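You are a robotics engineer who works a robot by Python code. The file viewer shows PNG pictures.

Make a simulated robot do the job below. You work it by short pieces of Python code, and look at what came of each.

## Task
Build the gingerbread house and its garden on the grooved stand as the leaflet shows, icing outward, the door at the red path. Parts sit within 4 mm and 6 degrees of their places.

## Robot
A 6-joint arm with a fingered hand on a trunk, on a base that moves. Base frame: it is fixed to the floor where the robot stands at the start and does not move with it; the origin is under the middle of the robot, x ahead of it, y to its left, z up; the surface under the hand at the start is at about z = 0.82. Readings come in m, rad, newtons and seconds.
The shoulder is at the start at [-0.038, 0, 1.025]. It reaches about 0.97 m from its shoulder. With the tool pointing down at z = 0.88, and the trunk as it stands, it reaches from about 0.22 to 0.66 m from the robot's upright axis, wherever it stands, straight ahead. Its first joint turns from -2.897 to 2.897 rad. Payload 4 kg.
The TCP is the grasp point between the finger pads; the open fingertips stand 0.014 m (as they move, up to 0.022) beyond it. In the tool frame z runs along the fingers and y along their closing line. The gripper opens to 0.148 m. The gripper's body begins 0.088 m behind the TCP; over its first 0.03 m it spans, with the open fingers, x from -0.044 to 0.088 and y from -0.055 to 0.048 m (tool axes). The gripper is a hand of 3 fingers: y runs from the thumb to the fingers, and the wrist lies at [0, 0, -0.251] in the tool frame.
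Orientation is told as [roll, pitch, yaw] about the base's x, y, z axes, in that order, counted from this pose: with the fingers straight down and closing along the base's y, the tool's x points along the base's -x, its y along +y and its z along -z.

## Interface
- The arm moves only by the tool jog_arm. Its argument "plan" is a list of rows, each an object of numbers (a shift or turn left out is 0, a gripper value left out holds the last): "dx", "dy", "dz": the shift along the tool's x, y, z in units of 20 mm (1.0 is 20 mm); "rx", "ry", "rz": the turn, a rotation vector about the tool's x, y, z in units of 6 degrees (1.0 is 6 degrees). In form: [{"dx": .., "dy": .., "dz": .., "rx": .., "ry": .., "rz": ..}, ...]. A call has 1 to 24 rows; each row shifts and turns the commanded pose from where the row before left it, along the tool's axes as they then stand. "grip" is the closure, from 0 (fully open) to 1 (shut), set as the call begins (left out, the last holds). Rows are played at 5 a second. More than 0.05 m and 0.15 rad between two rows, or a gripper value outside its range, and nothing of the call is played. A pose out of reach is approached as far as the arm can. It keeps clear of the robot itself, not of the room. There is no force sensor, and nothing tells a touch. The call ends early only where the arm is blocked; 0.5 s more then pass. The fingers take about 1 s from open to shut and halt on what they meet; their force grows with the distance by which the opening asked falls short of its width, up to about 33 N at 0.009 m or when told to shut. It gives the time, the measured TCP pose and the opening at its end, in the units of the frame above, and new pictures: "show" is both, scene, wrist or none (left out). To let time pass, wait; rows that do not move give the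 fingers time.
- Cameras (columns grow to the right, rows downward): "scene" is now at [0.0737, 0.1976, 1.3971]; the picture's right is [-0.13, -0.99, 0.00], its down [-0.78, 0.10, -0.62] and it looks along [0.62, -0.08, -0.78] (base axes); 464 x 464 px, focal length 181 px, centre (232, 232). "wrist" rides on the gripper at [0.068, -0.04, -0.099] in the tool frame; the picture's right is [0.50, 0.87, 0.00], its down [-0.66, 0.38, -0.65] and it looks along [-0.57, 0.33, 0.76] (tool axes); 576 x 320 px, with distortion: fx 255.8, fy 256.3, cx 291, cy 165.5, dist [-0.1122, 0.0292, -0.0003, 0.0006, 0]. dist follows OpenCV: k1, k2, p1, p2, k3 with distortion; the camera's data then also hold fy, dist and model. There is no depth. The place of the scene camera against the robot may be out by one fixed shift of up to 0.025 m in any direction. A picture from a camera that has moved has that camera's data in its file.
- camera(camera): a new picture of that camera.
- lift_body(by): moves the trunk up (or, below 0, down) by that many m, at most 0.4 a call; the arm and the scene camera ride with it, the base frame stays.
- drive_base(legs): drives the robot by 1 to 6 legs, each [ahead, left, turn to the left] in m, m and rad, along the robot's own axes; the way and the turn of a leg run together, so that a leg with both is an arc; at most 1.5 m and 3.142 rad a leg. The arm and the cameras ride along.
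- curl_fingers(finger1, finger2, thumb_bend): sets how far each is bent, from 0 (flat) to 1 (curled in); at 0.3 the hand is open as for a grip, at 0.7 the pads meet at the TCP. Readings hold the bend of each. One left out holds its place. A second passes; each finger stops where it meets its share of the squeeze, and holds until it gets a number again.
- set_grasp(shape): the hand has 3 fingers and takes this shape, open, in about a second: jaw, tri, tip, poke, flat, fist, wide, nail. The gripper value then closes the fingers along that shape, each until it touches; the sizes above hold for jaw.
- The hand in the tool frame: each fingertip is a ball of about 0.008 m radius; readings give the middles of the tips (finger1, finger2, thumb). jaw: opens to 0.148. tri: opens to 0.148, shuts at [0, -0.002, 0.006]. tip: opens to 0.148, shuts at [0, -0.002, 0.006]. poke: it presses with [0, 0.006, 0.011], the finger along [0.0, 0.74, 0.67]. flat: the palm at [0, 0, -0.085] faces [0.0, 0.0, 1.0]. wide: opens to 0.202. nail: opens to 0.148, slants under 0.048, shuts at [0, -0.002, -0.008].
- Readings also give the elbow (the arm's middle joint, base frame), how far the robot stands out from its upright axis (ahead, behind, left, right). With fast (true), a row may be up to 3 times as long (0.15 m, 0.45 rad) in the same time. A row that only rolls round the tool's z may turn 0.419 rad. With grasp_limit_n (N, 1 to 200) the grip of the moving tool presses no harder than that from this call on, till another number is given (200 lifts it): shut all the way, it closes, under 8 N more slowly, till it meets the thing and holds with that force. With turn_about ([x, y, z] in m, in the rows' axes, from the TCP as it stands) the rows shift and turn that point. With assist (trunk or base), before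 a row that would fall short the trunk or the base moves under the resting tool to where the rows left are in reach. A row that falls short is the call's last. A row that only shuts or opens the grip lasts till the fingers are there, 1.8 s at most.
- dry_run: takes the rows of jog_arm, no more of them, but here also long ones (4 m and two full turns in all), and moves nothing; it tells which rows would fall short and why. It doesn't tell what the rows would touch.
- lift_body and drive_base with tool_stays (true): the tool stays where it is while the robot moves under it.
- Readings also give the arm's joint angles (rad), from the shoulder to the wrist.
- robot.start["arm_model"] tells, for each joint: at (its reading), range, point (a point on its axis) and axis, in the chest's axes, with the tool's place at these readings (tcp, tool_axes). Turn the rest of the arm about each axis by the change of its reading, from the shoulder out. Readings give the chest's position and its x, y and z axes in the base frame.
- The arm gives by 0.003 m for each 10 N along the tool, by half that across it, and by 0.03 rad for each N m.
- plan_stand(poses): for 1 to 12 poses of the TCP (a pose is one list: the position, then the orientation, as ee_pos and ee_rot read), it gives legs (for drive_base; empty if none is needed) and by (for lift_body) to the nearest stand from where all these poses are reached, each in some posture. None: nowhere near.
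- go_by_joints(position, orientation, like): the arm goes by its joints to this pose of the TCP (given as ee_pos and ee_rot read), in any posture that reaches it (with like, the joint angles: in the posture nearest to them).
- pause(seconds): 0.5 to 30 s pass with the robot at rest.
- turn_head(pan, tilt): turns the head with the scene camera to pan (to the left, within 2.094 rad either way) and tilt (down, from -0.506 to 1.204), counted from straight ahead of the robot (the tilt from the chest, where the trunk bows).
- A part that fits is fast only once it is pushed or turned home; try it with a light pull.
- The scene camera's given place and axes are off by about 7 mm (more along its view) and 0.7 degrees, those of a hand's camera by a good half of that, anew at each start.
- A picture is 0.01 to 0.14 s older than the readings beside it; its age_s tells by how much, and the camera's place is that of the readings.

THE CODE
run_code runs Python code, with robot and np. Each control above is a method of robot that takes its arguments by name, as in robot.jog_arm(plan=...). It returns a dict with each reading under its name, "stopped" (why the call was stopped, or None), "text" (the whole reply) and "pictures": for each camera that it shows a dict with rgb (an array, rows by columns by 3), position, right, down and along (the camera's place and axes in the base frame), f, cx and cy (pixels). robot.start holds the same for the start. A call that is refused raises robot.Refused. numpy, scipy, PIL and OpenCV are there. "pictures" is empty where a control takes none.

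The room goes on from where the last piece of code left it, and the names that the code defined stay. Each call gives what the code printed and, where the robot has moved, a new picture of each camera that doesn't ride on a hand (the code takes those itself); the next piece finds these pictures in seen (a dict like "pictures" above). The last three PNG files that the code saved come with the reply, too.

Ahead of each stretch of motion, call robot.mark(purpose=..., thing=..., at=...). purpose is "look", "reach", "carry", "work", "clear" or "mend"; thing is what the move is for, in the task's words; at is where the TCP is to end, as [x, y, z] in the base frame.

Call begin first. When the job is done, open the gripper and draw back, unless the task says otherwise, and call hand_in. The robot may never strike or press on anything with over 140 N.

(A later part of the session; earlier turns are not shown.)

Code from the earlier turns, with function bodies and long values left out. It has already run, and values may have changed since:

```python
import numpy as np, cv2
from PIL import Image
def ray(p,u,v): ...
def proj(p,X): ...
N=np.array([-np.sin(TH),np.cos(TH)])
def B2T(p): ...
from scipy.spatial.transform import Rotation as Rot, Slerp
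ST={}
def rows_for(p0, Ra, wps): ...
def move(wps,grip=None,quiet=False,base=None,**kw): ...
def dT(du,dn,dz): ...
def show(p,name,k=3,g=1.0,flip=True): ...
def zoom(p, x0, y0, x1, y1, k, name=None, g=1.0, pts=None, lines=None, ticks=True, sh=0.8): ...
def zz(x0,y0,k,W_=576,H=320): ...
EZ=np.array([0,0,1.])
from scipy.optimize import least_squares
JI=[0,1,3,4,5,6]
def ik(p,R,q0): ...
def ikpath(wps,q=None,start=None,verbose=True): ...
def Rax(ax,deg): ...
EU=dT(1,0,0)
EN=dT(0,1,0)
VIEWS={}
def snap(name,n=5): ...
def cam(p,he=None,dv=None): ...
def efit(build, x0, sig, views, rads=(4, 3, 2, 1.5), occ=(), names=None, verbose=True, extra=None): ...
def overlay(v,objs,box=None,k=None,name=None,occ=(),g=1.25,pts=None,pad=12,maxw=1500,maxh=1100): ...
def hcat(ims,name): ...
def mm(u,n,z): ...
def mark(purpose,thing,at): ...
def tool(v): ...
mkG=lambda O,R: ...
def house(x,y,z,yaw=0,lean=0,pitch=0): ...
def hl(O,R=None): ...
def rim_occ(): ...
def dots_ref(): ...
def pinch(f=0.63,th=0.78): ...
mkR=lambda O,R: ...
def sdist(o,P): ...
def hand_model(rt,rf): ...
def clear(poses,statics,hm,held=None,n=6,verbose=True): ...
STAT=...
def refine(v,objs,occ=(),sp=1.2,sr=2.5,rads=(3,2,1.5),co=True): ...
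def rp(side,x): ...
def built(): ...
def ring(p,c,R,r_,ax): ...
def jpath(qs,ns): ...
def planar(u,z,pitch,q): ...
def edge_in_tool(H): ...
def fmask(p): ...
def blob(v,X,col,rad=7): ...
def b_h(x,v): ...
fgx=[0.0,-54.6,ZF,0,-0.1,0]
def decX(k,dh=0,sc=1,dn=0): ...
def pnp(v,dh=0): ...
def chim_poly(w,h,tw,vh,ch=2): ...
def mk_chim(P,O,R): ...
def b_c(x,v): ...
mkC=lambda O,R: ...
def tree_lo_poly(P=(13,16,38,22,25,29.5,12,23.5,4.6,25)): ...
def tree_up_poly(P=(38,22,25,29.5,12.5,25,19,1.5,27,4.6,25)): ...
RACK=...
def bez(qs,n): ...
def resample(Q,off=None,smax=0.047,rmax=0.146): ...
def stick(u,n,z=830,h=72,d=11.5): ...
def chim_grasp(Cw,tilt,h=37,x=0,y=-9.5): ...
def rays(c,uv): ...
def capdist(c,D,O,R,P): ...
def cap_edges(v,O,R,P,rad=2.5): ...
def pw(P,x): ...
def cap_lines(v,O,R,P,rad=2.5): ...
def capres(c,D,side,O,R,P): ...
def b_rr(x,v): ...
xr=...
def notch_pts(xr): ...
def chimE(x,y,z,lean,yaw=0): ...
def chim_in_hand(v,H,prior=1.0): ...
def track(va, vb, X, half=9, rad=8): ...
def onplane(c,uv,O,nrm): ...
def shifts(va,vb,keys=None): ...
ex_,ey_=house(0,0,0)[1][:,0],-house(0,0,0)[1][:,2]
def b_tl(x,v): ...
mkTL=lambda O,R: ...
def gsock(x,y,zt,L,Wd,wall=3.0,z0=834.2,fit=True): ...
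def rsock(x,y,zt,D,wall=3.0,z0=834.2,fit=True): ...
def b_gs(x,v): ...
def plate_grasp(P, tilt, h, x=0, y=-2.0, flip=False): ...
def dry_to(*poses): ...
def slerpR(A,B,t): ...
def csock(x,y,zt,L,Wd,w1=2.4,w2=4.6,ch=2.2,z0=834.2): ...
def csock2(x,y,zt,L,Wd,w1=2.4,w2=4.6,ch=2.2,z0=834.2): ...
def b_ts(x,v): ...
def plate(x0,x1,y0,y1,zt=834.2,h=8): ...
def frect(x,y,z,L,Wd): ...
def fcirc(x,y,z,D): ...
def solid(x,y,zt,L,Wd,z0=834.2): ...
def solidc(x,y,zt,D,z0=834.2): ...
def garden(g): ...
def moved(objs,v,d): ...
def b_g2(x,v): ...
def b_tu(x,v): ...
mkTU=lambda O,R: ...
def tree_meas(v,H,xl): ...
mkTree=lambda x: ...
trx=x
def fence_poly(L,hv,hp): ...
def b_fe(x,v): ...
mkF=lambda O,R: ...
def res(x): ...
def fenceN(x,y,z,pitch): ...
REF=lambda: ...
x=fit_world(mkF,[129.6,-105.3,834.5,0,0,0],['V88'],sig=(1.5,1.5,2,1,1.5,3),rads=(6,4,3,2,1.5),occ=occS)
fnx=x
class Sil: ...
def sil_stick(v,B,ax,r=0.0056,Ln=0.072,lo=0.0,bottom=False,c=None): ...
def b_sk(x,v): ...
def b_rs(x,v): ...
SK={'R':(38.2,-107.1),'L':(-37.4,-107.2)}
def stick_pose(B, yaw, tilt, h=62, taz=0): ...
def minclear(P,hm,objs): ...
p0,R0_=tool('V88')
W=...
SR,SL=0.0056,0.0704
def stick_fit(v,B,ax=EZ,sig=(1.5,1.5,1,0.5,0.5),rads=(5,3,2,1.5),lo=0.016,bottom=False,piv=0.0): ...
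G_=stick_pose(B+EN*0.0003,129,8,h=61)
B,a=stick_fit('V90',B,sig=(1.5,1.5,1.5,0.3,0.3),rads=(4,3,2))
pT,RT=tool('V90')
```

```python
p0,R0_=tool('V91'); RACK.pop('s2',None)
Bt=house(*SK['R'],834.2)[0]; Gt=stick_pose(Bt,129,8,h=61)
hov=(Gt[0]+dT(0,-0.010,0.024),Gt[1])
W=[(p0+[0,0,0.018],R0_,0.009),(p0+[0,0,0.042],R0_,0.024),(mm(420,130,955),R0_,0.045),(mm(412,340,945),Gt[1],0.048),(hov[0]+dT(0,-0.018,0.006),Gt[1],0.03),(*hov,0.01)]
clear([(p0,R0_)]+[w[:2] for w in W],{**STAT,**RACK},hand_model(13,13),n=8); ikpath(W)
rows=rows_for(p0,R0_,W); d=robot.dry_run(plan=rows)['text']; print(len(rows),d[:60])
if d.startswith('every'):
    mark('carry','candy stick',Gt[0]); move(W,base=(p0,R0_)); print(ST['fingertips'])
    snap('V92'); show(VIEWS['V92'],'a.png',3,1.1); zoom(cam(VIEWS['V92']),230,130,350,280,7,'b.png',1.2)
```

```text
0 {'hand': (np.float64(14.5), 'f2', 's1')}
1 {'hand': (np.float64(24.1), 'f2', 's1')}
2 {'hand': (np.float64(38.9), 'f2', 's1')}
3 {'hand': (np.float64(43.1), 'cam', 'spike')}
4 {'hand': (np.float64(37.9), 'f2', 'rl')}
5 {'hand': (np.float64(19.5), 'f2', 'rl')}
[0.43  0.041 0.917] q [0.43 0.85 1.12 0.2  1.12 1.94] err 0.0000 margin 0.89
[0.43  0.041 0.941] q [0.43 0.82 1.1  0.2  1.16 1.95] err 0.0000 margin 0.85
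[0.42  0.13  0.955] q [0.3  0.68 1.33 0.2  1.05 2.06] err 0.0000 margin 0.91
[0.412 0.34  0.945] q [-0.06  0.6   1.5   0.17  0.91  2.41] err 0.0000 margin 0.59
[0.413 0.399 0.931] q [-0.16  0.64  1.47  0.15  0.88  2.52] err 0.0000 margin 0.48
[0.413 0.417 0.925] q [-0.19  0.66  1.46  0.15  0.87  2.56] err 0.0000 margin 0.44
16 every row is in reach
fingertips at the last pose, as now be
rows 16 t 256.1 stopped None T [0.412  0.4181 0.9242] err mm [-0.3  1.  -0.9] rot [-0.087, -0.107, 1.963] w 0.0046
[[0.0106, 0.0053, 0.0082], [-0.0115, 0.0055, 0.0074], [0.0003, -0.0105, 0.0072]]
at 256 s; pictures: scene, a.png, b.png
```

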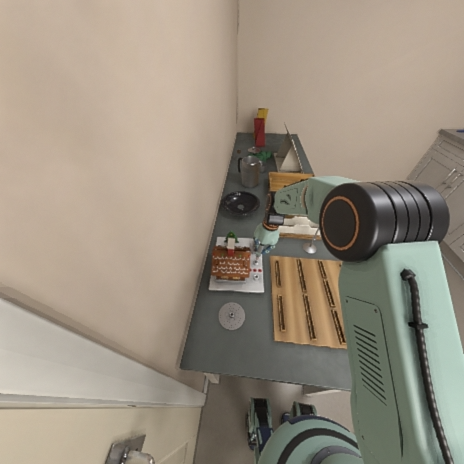

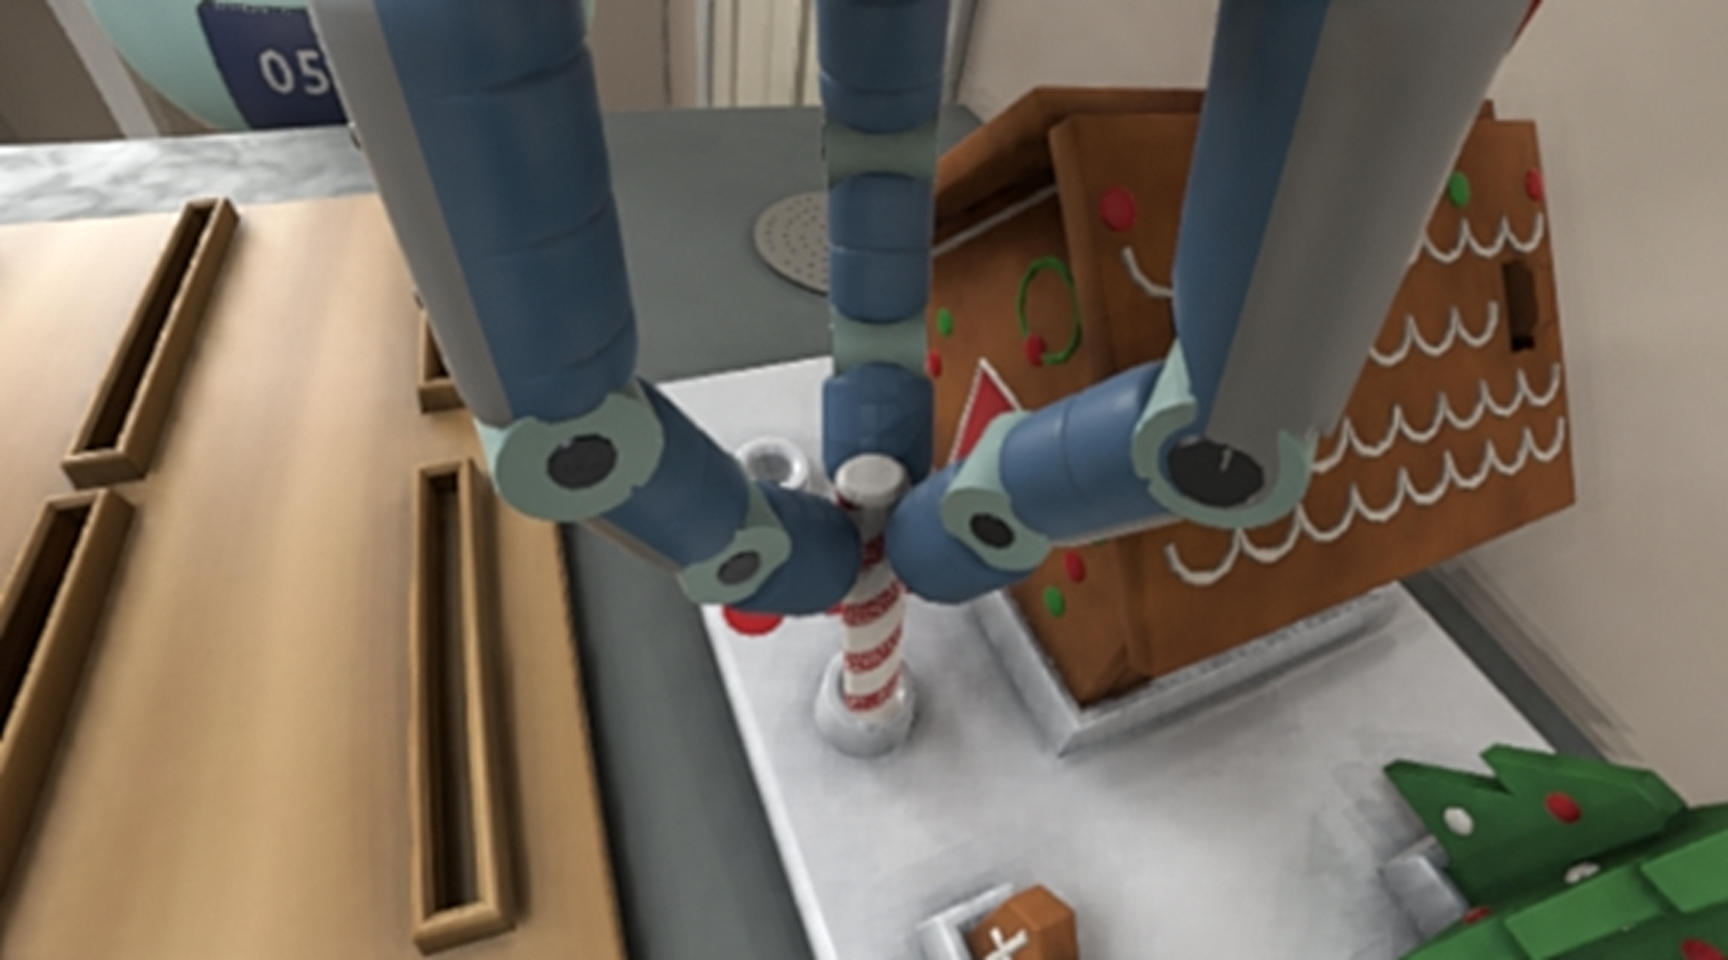

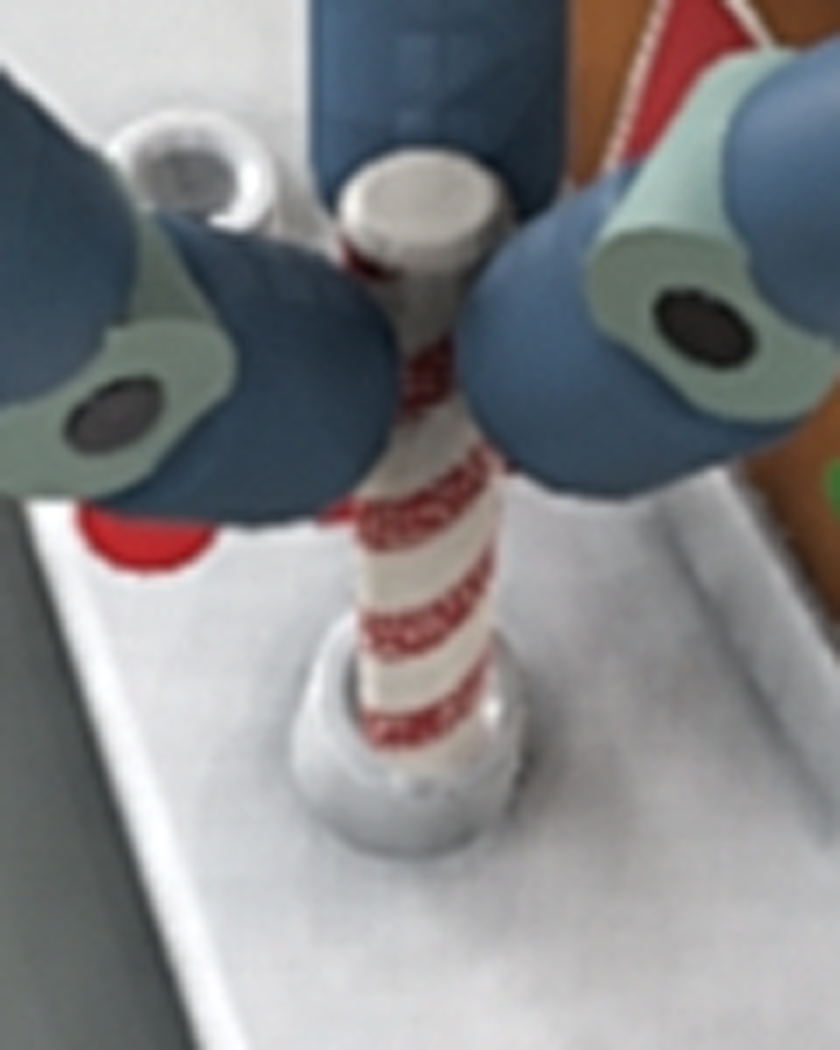

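```python
def house_ref(): return mkR(*rp(1,xr[6:]))+mkR(*rp(-1,xr[:6]))+mkG(*house(*fgx))+mkTree(trx)+mkF(*house(*fnx))+dots_ref()+rim_occ()
refine('V92',house_ref(),sp=1.5)
overlay('V92',house_ref()+[solidc(*SK['R'],848.7,23),solidc(*SK['L'],848.7,23)],box=(220,10,576,320),k=4,name='a.png',g=1.1)
def stick_pts(v,top,bot,sides,box=(230,130,7)):
    c=cam(VIEWS[v]); f=zz(*box); pT,RT=tool(v); tips=VIEWS[v]['tips']
    def pose(x):
        a=-RT@np.array([np.radians(x[3]),np.radians(x[4]),1.0]); a/=np.linalg.norm(a); G=pT+RT@np.array([x[0],x[1],7.0])/1000; return G-a*x[2]/1000,a
    def res(x):
        B,a=pose(x); out=[(proj(c,(B+a*SL)[None])[0]-f(*top))/0.6]
        d=c['position']-B; e1=d-a*(d@a); e1/=np.linalg.norm(e1)
        if bot is not None: out.append((proj(c,(B+a*0.0006+e1*(SR-0.0006))[None])[0]-f(*bot))/np.array([2.0,0.8]))
        for q in sides:
            o,dd=ray(c,*f(*q)); n_=np.cross(dd,a); n_/=np.linalg.norm(n_); out.append([(abs((B-o)@n_)-SR)*1000/0.25])
        for tp in tips:
            w=pT+RT@tp-B; out.append([(np.linalg.norm(w-a*(w@a))*1000-x[5])/0.6])
        out.append([(x[2]-60)/3,(x[5]-12.3)/1,x[3]/5,x[4]/5]); return np.concatenate(out)
    s_=least_squares(res,[0,0,60,0,0,12.3]); B,a=pose(s_.x); sd=np.sqrt(np.diag(np.linalg.inv(s_.jac.T@s_.jac)))
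    print('x,y,h,ax,ay,rho',s_.x.round(1),sd.round(1),'res',s_.fun.round(1)); print('bottom',hl(B),'lean x,y %.1f %.1f'%(np.degrees(a@ex_),np.degrees(a@ey_))); return B,a
B,a=stick_pts('V92',(421,197),(425,778),[(358,530),(361,640),(363,720),(503,465),(496,560),(489,660)])
c=cam(VIEWS['V92']); f=zz(230,130,7)
im=zoom(c,230,130,350,280,7,None,1.2,lines=[e for e in sil_stick('V92',B,a,SR,SL,bottom=True).edges()]+[[house(SK['R'][0]+11.5*np.cos(t),SK['R'][1]+11.5*np.sin(t),z)[0] for t in np.linspace(0,6.29,25)] for z in(848.7,834.2)]+[[house(SK['L'][0]+11.5*np.cos(t),SK['L'][1]+11.5*np.sin(t),848.7)[0] for t in np.linspace(0,6.29,25)]]); Image.fromarray(im).save('b.png')
```

```text
{'V92': 705} rms 0.40
x=1.07(0.16) y=0.88(0.13) z=-0.98(0.13) rx=-1.23(1.18) ry=-1.80(1.18) rz=2.82(1.24)
a.png box (220, 10, 576, 320) k 4
x,y,h,ax,ay,rho [-0.4  0.5 61.5  6.8 -4.8 11.7] [0.4 0.3 0.6 0.5 0.4 0.3] res [-1.4  0.3 -0.  -0.5  0.6  1.   1.5  2.4  1.6  0.8  0.4  0.6 -1.3  0.5
 -0.6  1.4 -1. ]
bottom [  46.1 -110.3  855.3] lean x,y -8.1 -5.3
at 256 s; pictures: a.png, b.png
```

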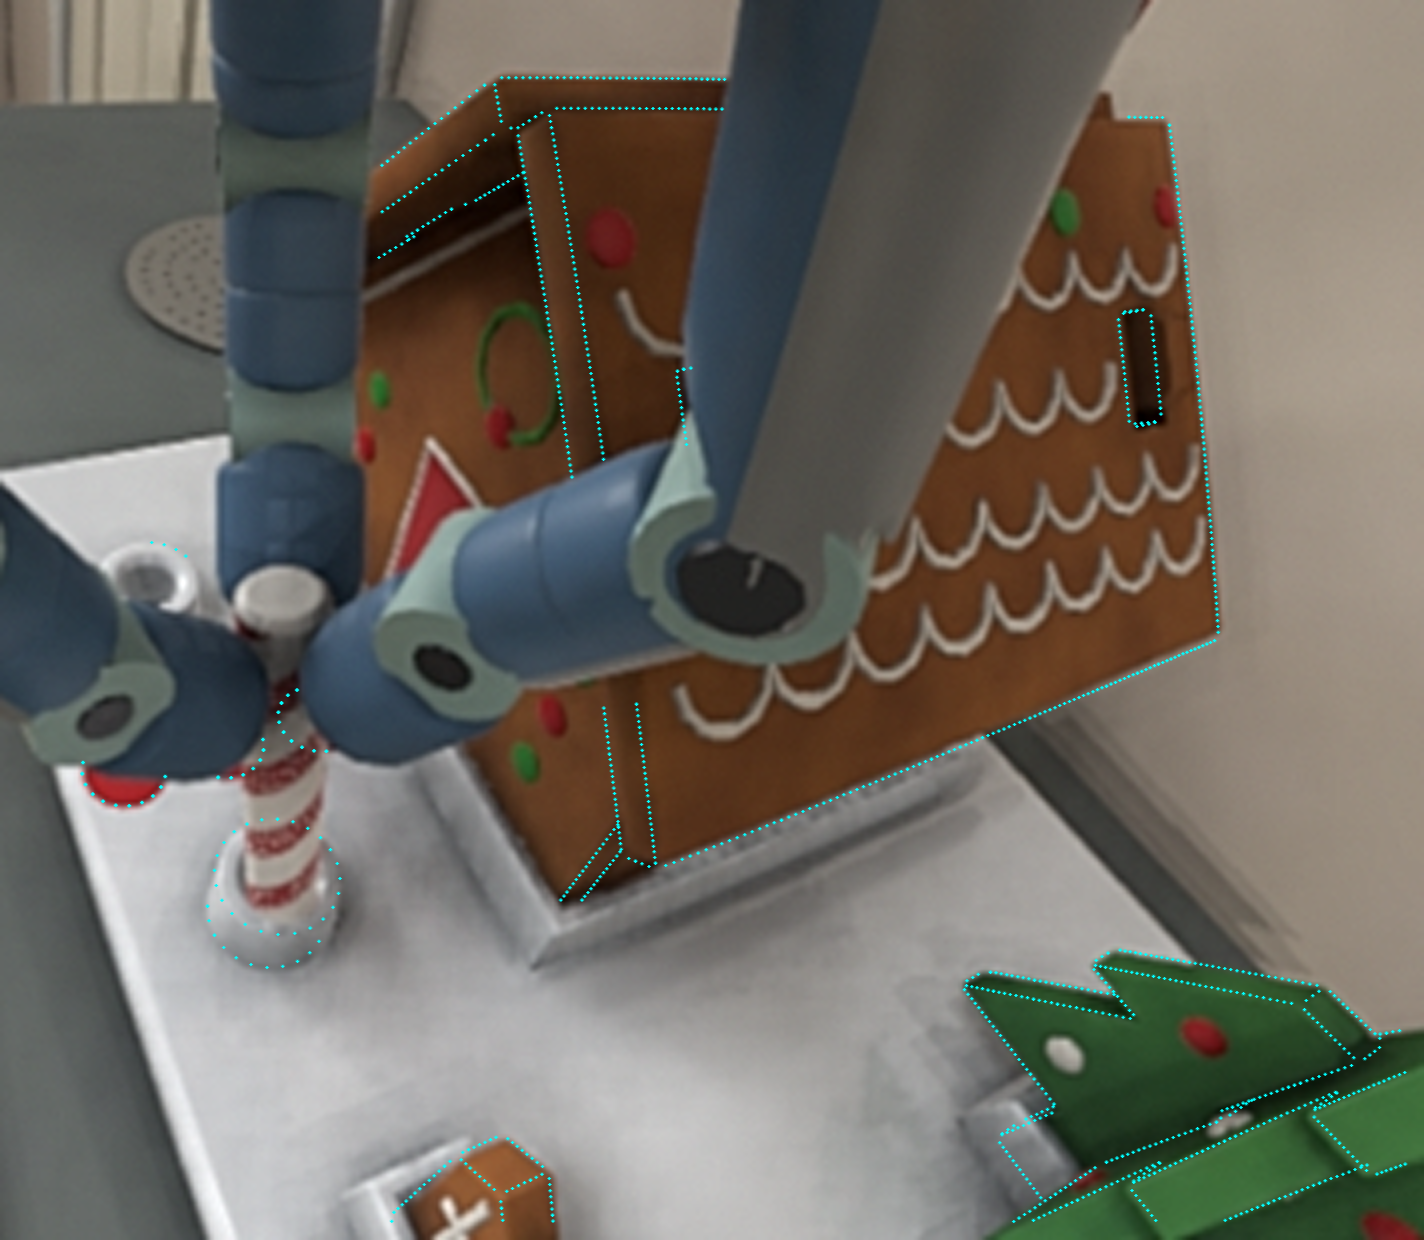

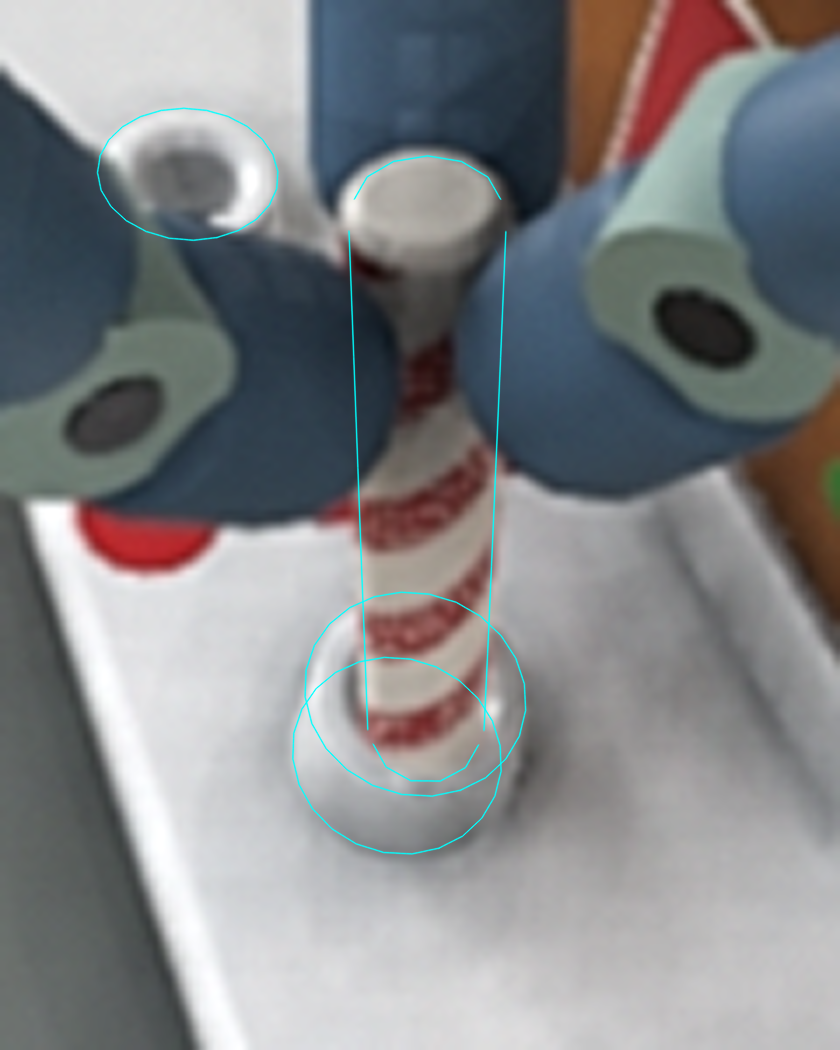

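```python
print(SK,SR,SL)
print(ST['fingertips'],ST['gripper_width'],ST['bend'])
show(VIEWS['V92'],'a.png',k=3)
```

```text
{'R': (38.2, -107.1), 'L': (-37.4, -107.2)} 0.0056 0.0704
[[0.0106, 0.0053, 0.0082], [-0.0115, 0.0055, 0.0074], [0.0003, -0.0105, 0.0072]] 0.0046 [0.67, 0.67, 0.69]
at 256 s; pictures: a.png
```

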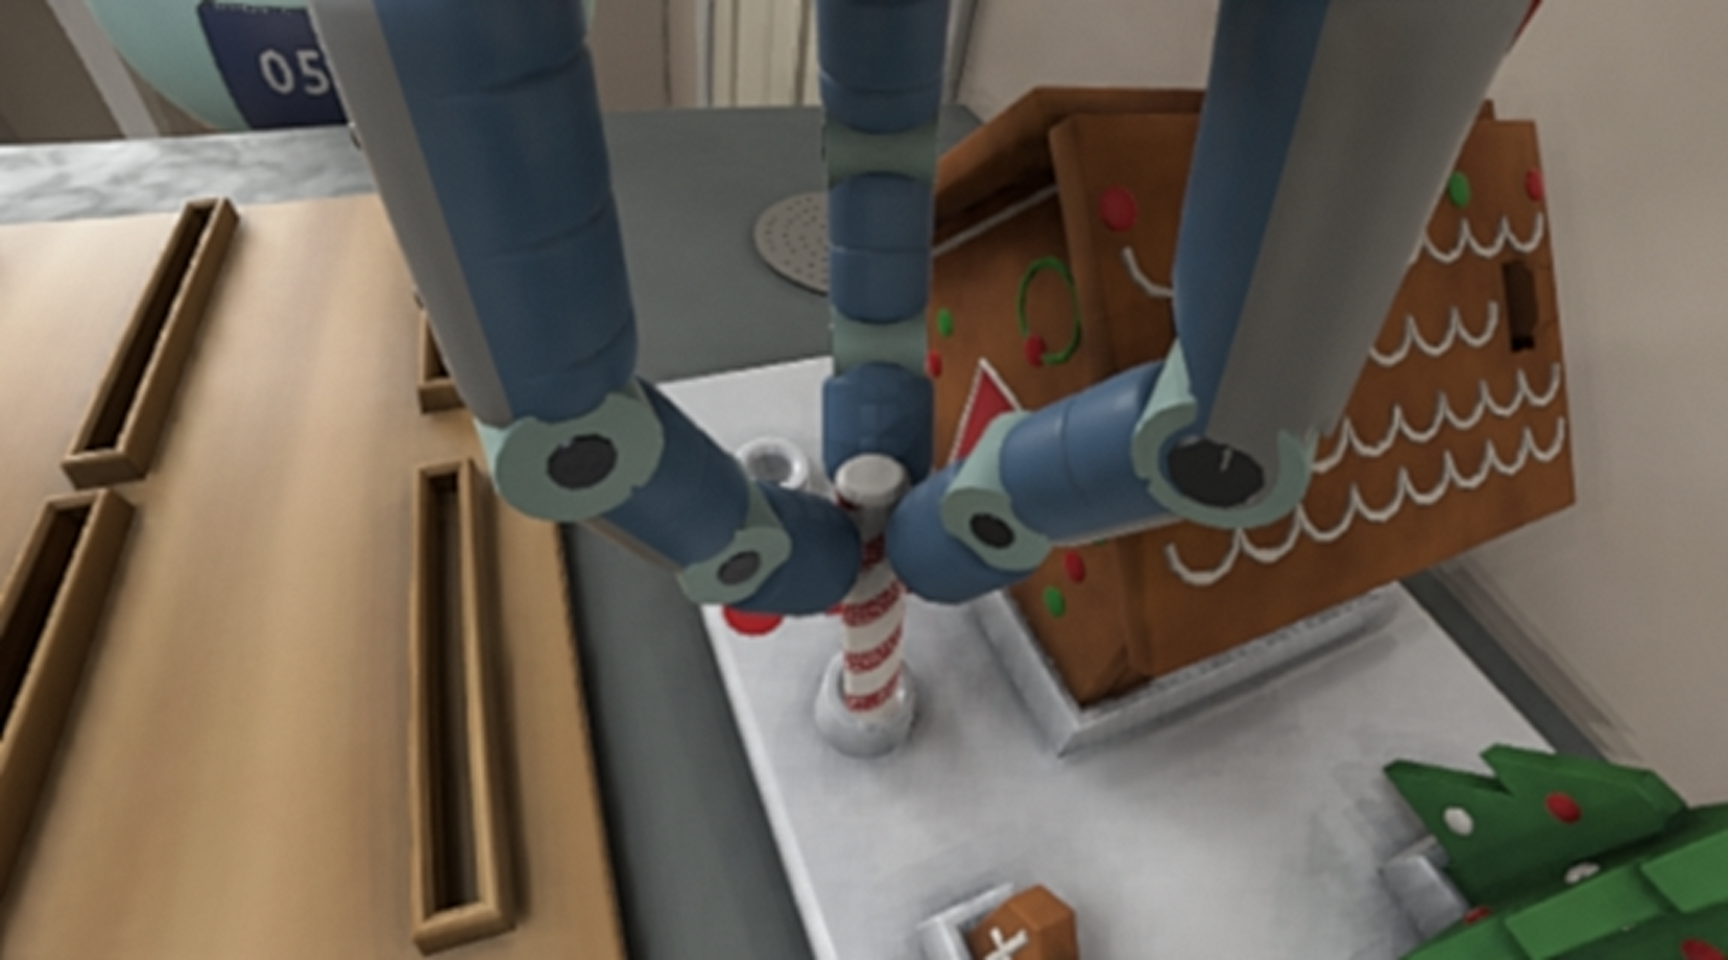

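```python
ims=[zoom(VIEWS[v],255,135,325,260,9,None,1.2) for v in ('V90','V91','V92')]
Image.fromarray(np.hstack(ims)).save('a.png')
for v in ('V89','V90','V91','V92'):
    if v in VIEWS:
        p,R=tool(v); print(v,hl(p),(B2T(p)*1000).round(1),VIEWS[v]['tips'].round(4).tolist(), 'cam',hl(cam(VIEWS[v])['position']))
print(hl(B),a)
```

```text
V89 [  47.8 -495.2  934.3] [431.9  40.4 934.3] [[0.0265, 0.0165, 0.0063], [-0.0288, 0.0158, 0.0064], [0.0, -0.031, 0.0058]] cam [ 119.6 -541.3 1027.1]
V90 [  45.4 -494.3  896. ] [429.5  41.2 896. ] [[0.0152, 0.009, 0.0033], [-0.0143, 0.0089, 0.0034], [-0.0004, -0.019, 0.0029]] cam [ 117.3 -540.1  988.9]
V91 [  46.2 -494.6  898.9] [430.3  40.9 898.9] [[0.0114, 0.0065, 0.0067], [-0.0115, 0.0055, 0.0074], [0.0004, -0.0096, 0.0068]] cam [ 117.9 -540.5  991.9]
V92 [  38.  -117.   922.9] [412.7 418.2 922.9] [[0.0106, 0.0053, 0.0082], [-0.0115, 0.0055, 0.0074], [0.0003, -0.0105, 0.0072]] cam [ 109.8 -162.4 1016.1]
[  46.1 -110.3  855.3] [-0.16079278 -0.05111935  0.98566348]
at 256 s; pictures: a.png
```

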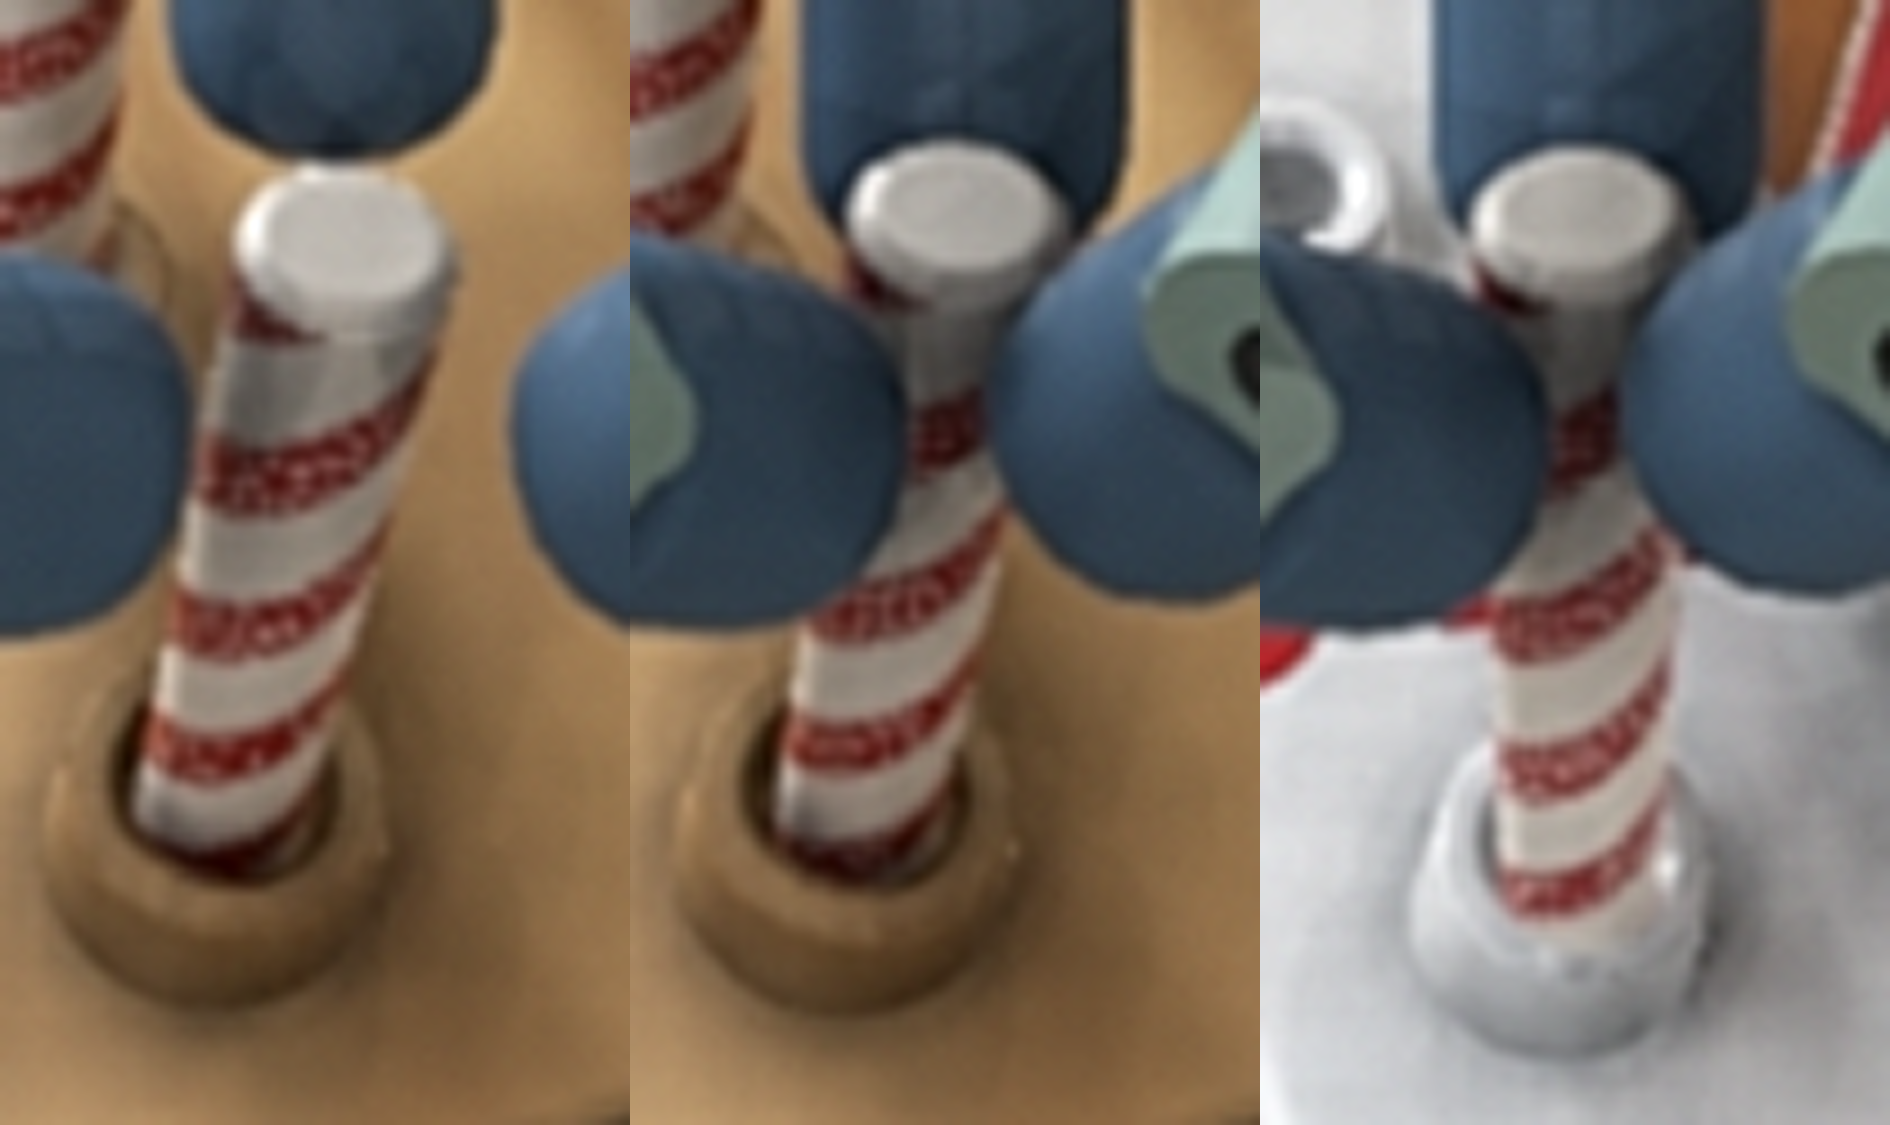

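```python
from scipy.ndimage import gaussian_filter
def rays_grid(c,x0,y0,x1,y1,ss=3):
    xs=(np.arange(x0*ss,x1*ss)+.5)/ss-.5; ys=(np.arange(y0*ss,y1*ss)+.5)/ss-.5
    X,Y=np.meshgrid(xs,ys); U=575-X; V=319-Y
    D=np.array([ray(c,u,v)[1] for u,v in zip(U.ravel(),V.ravel())]); D/=np.linalg.norm(D,axis=1)[:,None]
    return D.reshape(X.shape+(3,))
BX=(255,135,325,260)
RG={}
def cylhit(c,D,B,a,r):
    o=c['position']-B; op=o-a*(o@a); Dp=D-(D@a)[...,None]*a
    A=(Dp*Dp).sum(-1); b=(Dp@op); cc=op@op-r*r; disc=b*b-A*cc
    t=(-b-np.sqrt(np.maximum(disc,0)))/A; P=o+D*t[...,None]; h=P@a
    e1=op/np.linalg.norm(op); e2=np.cross(a,e1); th=np.arctan2(P@e2,P@e1)
    dist=np.sqrt(np.maximum(op@op-b*b/A,0))
    return h,th,dist
def redness(v):
    im=VIEWS[v]['rgb'][::-1,::-1].astype(float)[BX[1]:BX[3],BX[0]:BX[2]]
    return (im[...,0]-im[...,1])/(im[...,0]+im[...,1]+1)
for v in ('V90','V91','V92'): RG[v]=rays_grid(cam(VIEWS[v]),*BX)
f9=zz(255,135,9)
print(f9(340,235))
# unwrapped pictures of the stick under the present pose guesses
def unwrap(v,B,a,r=0.0056):
    c=cam(VIEWS[v]); o=c['position']-B; e1=o-a*(o@a); e1/=np.linalg.norm(e1); e2=np.cross(a,e1)
    H,T=np.meshgrid(np.linspace(0.074,-0.004,780),np.radians(np.linspace(-85,85,170)),indexing='ij')
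    P=B+H[...,None]*a+r*(np.cos(T)[...,None]*e1+np.sin(T)[...,None]*e2)
    uv=proj(c,P.reshape(-1,3)).reshape(H.shape+(2,)).astype('f4')
    return cv2.remap(VIEWS[v]['rgb'].astype('f4'),uv[...,0],uv[...,1],cv2.INTER_CUBIC).clip(0,255).astype('u1')
def pts_fit(v,top,sides,bot=None,prior=None,r=0.0056):
    c=cam(VIEWS[v])
    def pose(x):
        a=np.array([x[3],x[4],1.0]); a/=np.linalg.norm(a); return x[:3]/1000,a
    def res(x):
        B,a=pose(x); out=[(proj(c,(B+a*SL)[None])[0]-f9(*top))/0.4]
        for q in sides:
            o,dd=ray(c,*f9(*q)); n_=np.cross(dd,a); n_/=np.linalg.norm(n_); out.append([(abs((B-o)@n_)-r)*1000/0.2])
        out.append(prior(B,a)); return np.concatenate(out)
    return res,pose
print({k:(B2T(o.O)*1000).round(1) for k,o in RACK.items()})
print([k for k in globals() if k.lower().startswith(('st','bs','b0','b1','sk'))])
```

```text
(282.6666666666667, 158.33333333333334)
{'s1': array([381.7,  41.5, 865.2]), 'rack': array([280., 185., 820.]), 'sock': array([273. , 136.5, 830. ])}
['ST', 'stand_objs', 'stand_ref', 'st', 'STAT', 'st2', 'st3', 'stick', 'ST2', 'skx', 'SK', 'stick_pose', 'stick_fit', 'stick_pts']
at 256 s; pictures: none, as the robot has not moved
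```

```python
def blue_mask(v):
    im=VIEWS[v]['rgb'][::-1,::-1].astype(float)[BX[1]:BX[3],BX[0]:BX[2]]
    m=(im[...,2]>im[...,0]+8)&(im.sum(-1)<330)
    return cv2.dilate(m.astype('u1'),np.ones((3,3),'u1'))>0
def stripe_img(v,B,a,r,Pp,ph,w,sig=0.7):
    h,th,dist=cylhit(cam(VIEWS[v]),RG[v],B,a,r)
    s=(h-Pp*th/(2*np.pi)*HAND)/Pp+ph; s=(s+0.5)%1-0.5
    red=1/(1+np.exp((np.abs(s)-w/2)*Pp/0.00025))
    ds=lambda I:gaussian_filter(I,sig*3).reshape(I.shape[0]//3,3,-1,3).mean((1,3))
    sub=lambda I:I[1::3,1::3]
    return ds(red),sub(h),sub(dist)
def fit_stripes(v,x0,free,top,sides,hlo,hhi,extra=None,bot=None,show_=None):
    # x: B(mm,3), ax, ay (deg), r, pitch, phase, width, lo, hi
    c=cam(VIEWS[v]); Rd=redness(v); x0=np.array(x0,float)
    def un(x):
        a=EZ+np.tan(np.radians(x[3]))*ex_+np.tan(np.radians(x[4]))*ey_; a/=np.linalg.norm(a); return x[:3]/1000-a*SL,a
    for it in range(3):
        B,a=un(x0); _,h,dist=stripe_img(v,B,a,x0[5]/1000,x0[6]/1000,x0[7],x0[8])
        M=(dist<x0[5]/1000-0.0012)&(h>hlo)&(h<hhi)&~blue_mask(v)
        def res(y):
            x=x0.copy(); x[free]=y; B,a=un(x); r=x[5]/1000
            I,_,_=stripe_img(v,B,a,r,x[6]/1000,x[7],x[8])
            out=[((x[9]+(x[10]-x[9])*I)-Rd)[M]/0.12,(proj(c,(B+a*SL)[None])[0]-f9(*top))/0.4]
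            for q in sides:
                o,dd=ray(c,*f9(*q)); n_=np.cross(dd,a); n_/=np.linalg.norm(n_); out.append([(abs((B-o)@n_)-r)*1000/0.2])
            if extra is not None: out.append(extra(x,B,a))
            return np.concatenate(out)
        s_=least_squares(res,x0[free],diff_step=None,x_scale=np.array([1,1,1,1,1,.2,.2,.02,.02,.02,.02])[free]); x0[free]=s_.x
    sd=np.sqrt(np.diag(np.linalg.pinv(s_.jac.T@s_.jac))); B,a=un(x0)
    print(v,'top',hl(B+a*SL),'foot',hl(B),'x',x0[3:].round(3),'sd',sd.round(2),'cost %.1f n %d'%(s_.cost,M.sum()),'tail',s_.fun[M.sum():].round(1))
    I,_,_=stripe_img(v,B,a,x0[5]/1000,x0[6]/1000,x0[7],x0[8])
    vis=np.hstack([Rd,np.where(M,x0[9]+(x0[10]-x0[9])*I,0),np.where(M,x0[9]+(x0[10]-x0[9])*I-Rd+.25,0)])
    if show_: Image.fromarray(cv2.resize((vis*500).clip(0,255).astype('u1'),None,fx=7,fy=7,interpolation=cv2.INTER_NEAREST)).save(show_)
    return x0,B,a
c=cam(VIEWS['V90']); o,dd=ray(c,*f9(345,232)); T90=o+dd*(0.9004-o[2])/dd[2]; print(hl(T90))
U=[unwrap('V90',T90-EZ*SL,EZ),unwrap('V92',B,a)]
Image.fromarray(np.hstack(U)).save('a.png')
```

```text
[  47.7 -495.   900.4]
at 256 s; pictures: a.png
```

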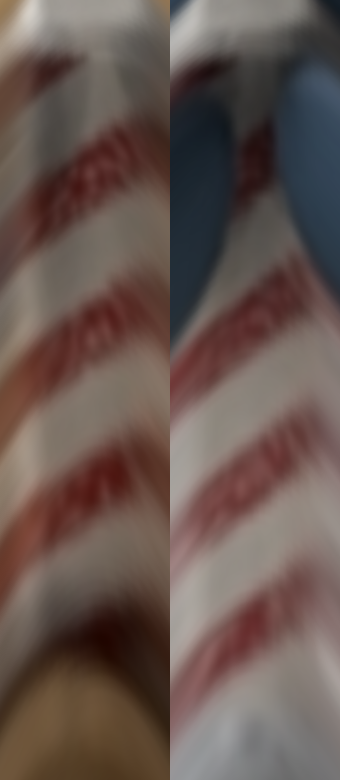

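```python
HAND=2
best=None
for ph in (0,0.25,0.5,0.75):
    x0=np.r_[T90*1000,0,0,5.7,15.4,ph,0.42,0.04,0.42]
    x,B_,a_=fit_stripes('V90',x0,[0,1,4,5,6,7,8,9,10],(345,232),[(215,350),(188,550),(143,770),(440,335),(385,545),(330,725)],0.017,0.064)
    if ph==0: best=x
x90=x
```

```text
Traceback (most recent call last):
  File "code184", line 5, in <module>
    x,B_,a_=fit_stripes('V90',x0,[0,1,4,5,6,7,8,9,10],(345,232),[(215,350),(188,550),(143,770),(440,335),(385,545),(330,725)],0.017,0.064)
            ~~~~~~~~~~~^^^^^^^^^^^^^^^^^^^^^^^^^^^^^^^^^^^^^^^^^^^^^^^^^^^^^^^^^^^^^^^^^^^^^^^^^^^^^^^^^^^^^^^^^^^^^^^^^^^^^^^^^^^^^^^^^^^
  File "code183", line 30, in fit_stripes
    print(v,'top',hl(B+a*SL),'foot',hl(B),'x',x0[3:].round(3),'sd',sd.round(2),'cost %.1f n %d'%(s_.cost,M.sum()),'tail',s_.fun[M.sum():].round(1))
                  ~~^^^^^^^^
  File "code30", line 8, in hl
    t=B2T(O)*1000; q=R2(-np.radians(HY))@(t[:2]-HC); return np.array([q[0],q[1],t[2]]).round(1)
      ~~~^^^
  File "code5", line 9, in B2T
    return np.array([d@U,d@N]+([p[2]] if len(p)>2 else []))
                     ~^~
ValueError: matmul: Input operand 1 has a mismatch in its core dimension 0, with gufunc signature (n?,k),(k,m?)->(n?,m?) (size 170 is different from 2)
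at 256 s; pictures: none, as the robot has not moved
```

```python
U=np.array(EU[:2]); print(U,N,EN, hl(T90))
import types
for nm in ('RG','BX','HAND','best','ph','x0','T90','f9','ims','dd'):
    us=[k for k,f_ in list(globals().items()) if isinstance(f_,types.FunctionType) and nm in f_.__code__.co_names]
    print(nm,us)
for ph in (0,0.25,0.5,0.75):
    x0=np.r_[T90*1000,0,0,5.7,15.4,ph,0.42,0.04,0.42]
    x,B_,a_=fit_stripes('V90',x0,[0,1,4,5,6,7,8,9,10],(345,232),[(215,350),(188,550),(143,770),(440,335),(385,545),(330,725)],0.017,0.064)
```

```text
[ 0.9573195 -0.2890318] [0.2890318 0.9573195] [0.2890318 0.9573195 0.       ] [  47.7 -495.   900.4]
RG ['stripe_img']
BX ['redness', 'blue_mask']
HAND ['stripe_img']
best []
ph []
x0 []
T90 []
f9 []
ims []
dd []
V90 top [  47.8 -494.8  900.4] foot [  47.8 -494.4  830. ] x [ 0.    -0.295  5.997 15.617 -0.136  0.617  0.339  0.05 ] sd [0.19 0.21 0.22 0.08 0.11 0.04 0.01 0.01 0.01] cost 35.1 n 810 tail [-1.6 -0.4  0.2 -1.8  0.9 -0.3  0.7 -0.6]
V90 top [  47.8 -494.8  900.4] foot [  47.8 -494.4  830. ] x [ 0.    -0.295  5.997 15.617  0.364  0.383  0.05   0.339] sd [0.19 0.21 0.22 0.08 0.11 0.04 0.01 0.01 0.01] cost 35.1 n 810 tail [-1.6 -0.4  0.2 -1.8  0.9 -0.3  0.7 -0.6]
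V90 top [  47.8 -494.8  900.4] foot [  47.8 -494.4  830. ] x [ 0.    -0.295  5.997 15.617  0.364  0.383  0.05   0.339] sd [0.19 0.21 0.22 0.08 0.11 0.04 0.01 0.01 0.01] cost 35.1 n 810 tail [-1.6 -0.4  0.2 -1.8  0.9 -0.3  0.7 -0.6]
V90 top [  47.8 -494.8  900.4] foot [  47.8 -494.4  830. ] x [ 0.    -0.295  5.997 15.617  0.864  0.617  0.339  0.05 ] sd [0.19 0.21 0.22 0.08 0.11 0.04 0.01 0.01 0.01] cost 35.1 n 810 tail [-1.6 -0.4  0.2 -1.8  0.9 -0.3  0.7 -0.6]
at 256 s; pictures: none, as the robot has not moved
```

```python
SR=0.006
def tipx(v,rho=12.3):
    pT,RT=tool(v); tips=VIEWS[v]['tips']
    def ex(x,B,a):
        d=[np.linalg.norm((pT+RT@tp-B)-a*((pT+RT@tp-B)@a))*1000 for tp in tips]; return (np.array(d)-np.mean(d))/0.6
    return ex
x0=np.r_[T90*1000,0,0,6.0,15.617,0.364,0.383,0.05,0.339]
x91,B_,a_=fit_stripes('V91',x0,[0,1,3,4,7,9,10],(955-630,205),[(800-630,650),(781-630,780),(1000-630,520),(960-630,735)],0.017,0.064)
print('tips res V91',tipx('V91')(x91,B_,a_)*0.6)
pT,RT=tool('V91'); print('top in tool',(RT.T@(B_+a_*SL-pT)*1000).round(1))
x0=np.r_[(B+a*SL)*1000,-8,-3,6.0,15.617,0.364,0.383,0.05,0.339]
x92,B2,a2=fit_stripes('V92',x0,[0,1,2,3,4,7,9,10],(1580-1260,210),[(1494-1260,650),(1498-1260,780),(1502-1260,880),(1681-1260,580),(1673-1260,700),(1667-1260,810)],0.004,0.064,extra=tipx('V92'),show_='a.png')
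pT,RT=tool('V92'); print('top in tool',(RT.T@(B2+a2*SL-pT)*1000).round(1),'axis in tool',RT.T@a2)
```

```text
V91 top [  44.1 -494.1  900.4] foot [  48.1 -493.3  830.1] x [-3.295 -0.664  6.    15.617  0.363  0.383  0.047  0.322] sd [0.21 0.23 0.22 0.29 0.02 0.01 0.01] cost 30.4 n 603 tail [-0.4 -0.  -0.8  0.9 -1.2  0.1]
tips res V91 [ 1.14983418 -0.48798315 -0.66185102]
top in tool [-1.9  1.3 -1.5]
V92 top [  36.  -116.8  924.3] foot [  45.5 -109.9  854.9] x [-7.812 -5.658  6.    15.617  0.275  0.383  0.033  0.274] sd [0.31 0.35 0.53 0.23 0.23 0.02 0.01 0.01] cost 27.9 n 822 tail [-0.8  0.  -0.2  0.4  0.6  1.2  0.3 -0.   0.6  0.3 -1. ]
top in tool [-1.5  1.3 -1.4] axis in tool [-0.10915747  0.0807626  -0.99073813]
at 256 s; pictures: a.png
```

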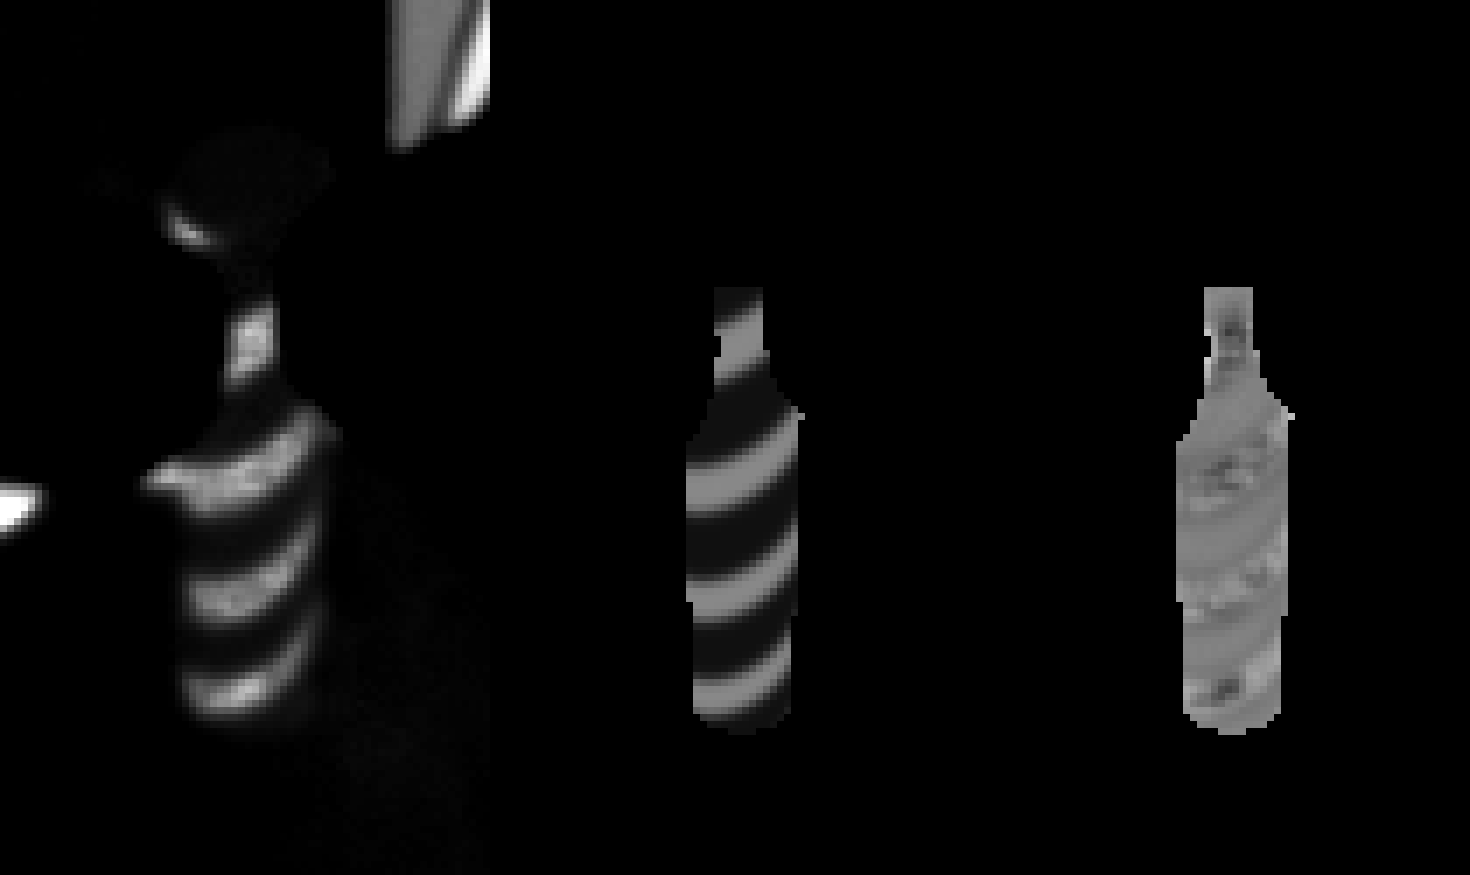

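```python
def rot_a2b(a,b):
    a=a/np.linalg.norm(a); b=b/np.linalg.norm(b); w=np.cross(a,b); s=np.linalg.norm(w)
    return Rot.from_rotvec(w/s*np.arctan2(s,a@b)).as_matrix() if s>1e-9 else np.eye(3)
def put_pose(v,B,a,foot,lx=0,ly=0,dyaw=0):
    pT,RT=tool(v); b=EZ+np.tan(np.radians(lx))*ex_+np.tan(np.radians(ly))*ey_; b/=np.linalg.norm(b)
    Q=Rax(b,dyaw)@rot_a2b(a,b); return house(*foot)[0]+Q@(pT-B),Q@RT
OB={k:o for k,o in STAT.items() if k!='stand'}
for lx,ly in((0,0),(-1,-2),(-2,-3),(-3,-3)):
    for dy in(-8,-4,0,4,8):
        P=put_pose('V92',B2,a2,(*SK['R'],834.5),lx,ly,dy)
        q,e=ik(P[0],P[1],np.array(ST['joint angles']))
        print(lx,ly,dy,minclear(P,hand_model(11.5,12.5),OB),minclear(P,hand_model(20,20),OB),q[JI].round(2))
```

```text
0 0 -8 (np.float64(1.2), 'f2', 'rr') (np.float64(-0.2), 'f2', 'rr') [-0.23  0.79  1.27  0.06  1.06  2.81]
0 0 -4 (np.float64(3.7), 'f2', 'rr') (np.float64(2.2), 'f2', 'rr') [-0.24  0.79  1.26  0.05  1.07  2.75]
0 0 0 (np.float64(6.0), 'f2', 'rr') (np.float64(4.6), 'f2', 'rr') [-0.24  0.8   1.26  0.04  1.08  2.69]
0 0 4 (np.float64(5.8), 'thumb', 'rr') (np.float64(3.1), 'thumb', 'rr') [-0.24  0.8   1.25  0.03  1.09  2.62]
0 0 8 (np.float64(3.8), 'thumb', 'rr') (np.float64(1.0), 'thumb', 'rr') [-0.25  0.8   1.25  0.02  1.09  2.56]
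-1 -2 -8 (np.float64(5.6), 'f2', 'rr') (np.float64(4.2), 'f2', 'rr') [-0.22  0.77  1.31  0.09  1.02  2.76]
-1 -2 -4 (np.float64(8.1), 'f2', 'rr') (np.float64(6.1), 'f2', 'rl') [-0.22  0.77  1.3   0.08  1.03  2.7 ]
-1 -2 0 (np.float64(10.4), 'thumb', 'rr') (np.float64(7.9), 'thumb', 'rr') [-0.22  0.78  1.3   0.07  1.04  2.64]
-1 -2 4 (np.float64(8.3), 'thumb', 'rr') (np.float64(5.7), 'thumb', 'rr') [-0.23  0.78  1.29  0.06  1.04  2.58]
-1 -2 8 (np.float64(6.3), 'thumb', 'rr') (np.float64(3.6), 'thumb', 'rr') [-0.23  0.78  1.29  0.05  1.05  2.52]
-2 -3 -8 (np.float64(8.1), 'f2', 'rr') (np.float64(5.6), 'f2', 'rl') [-0.21  0.75  1.35  0.11  0.98  2.74]
-2 -3 -4 (np.float64(10.6), 'f2', 'rr') (np.float64(7.6), 'f2', 'rl') [-0.21  0.76  1.34  0.1   0.99  2.68]
-2 -3 0 (np.float64(11.5), 'thumb', 'rr') (np.float64(9.1), 'thumb', 'rr') [-0.22  0.76  1.33  0.09  1.    2.62]
-2 -3 4 (np.float64(9.4), 'thumb', 'rr') (np.float64(7.0), 'thumb', 'rr') [-0.22  0.76  1.33  0.08  1.01  2.56]
-2 -3 8 (np.float64(7.4), 'thumb', 'rr') (np.float64(4.9), 'thumb', 'rr') [-0.22  0.76  1.32  0.07  1.01  2.5 ]
-3 -3 -8 (np.float64(8.5), 'f2', 'rr') (np.float64(5.2), 'f2', 'rl') [-0.21  0.74  1.37  0.11  0.95  2.74]
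-3 -3 -4 (np.float64(10.7), 'f2', 'rl') (np.float64(7.3), 'f2', 'rl') [-0.22  0.74  1.37  0.1   0.96  2.68]
-3 -3 0 (np.float64(11.2), 'thumb', 'rr') (np.float64(8.9), 'thumb', 'rr') [-0.22  0.75  1.36  0.09  0.97  2.62]
-3 -3 4 (np.float64(9.2), 'thumb', 'rr') (np.float64(6.8), 'thumb', 'rr') [-0.22  0.75  1.36  0.08  0.97  2.56]
-3 -3 8 (np.float64(7.1), 'thumb', 'rr') (np.float64(4.8), 'thumb', 'rr') [-0.23  0.75  1.35  0.07  0.98  2.51]
at 256 s; pictures: none, as the robot has not moved
```

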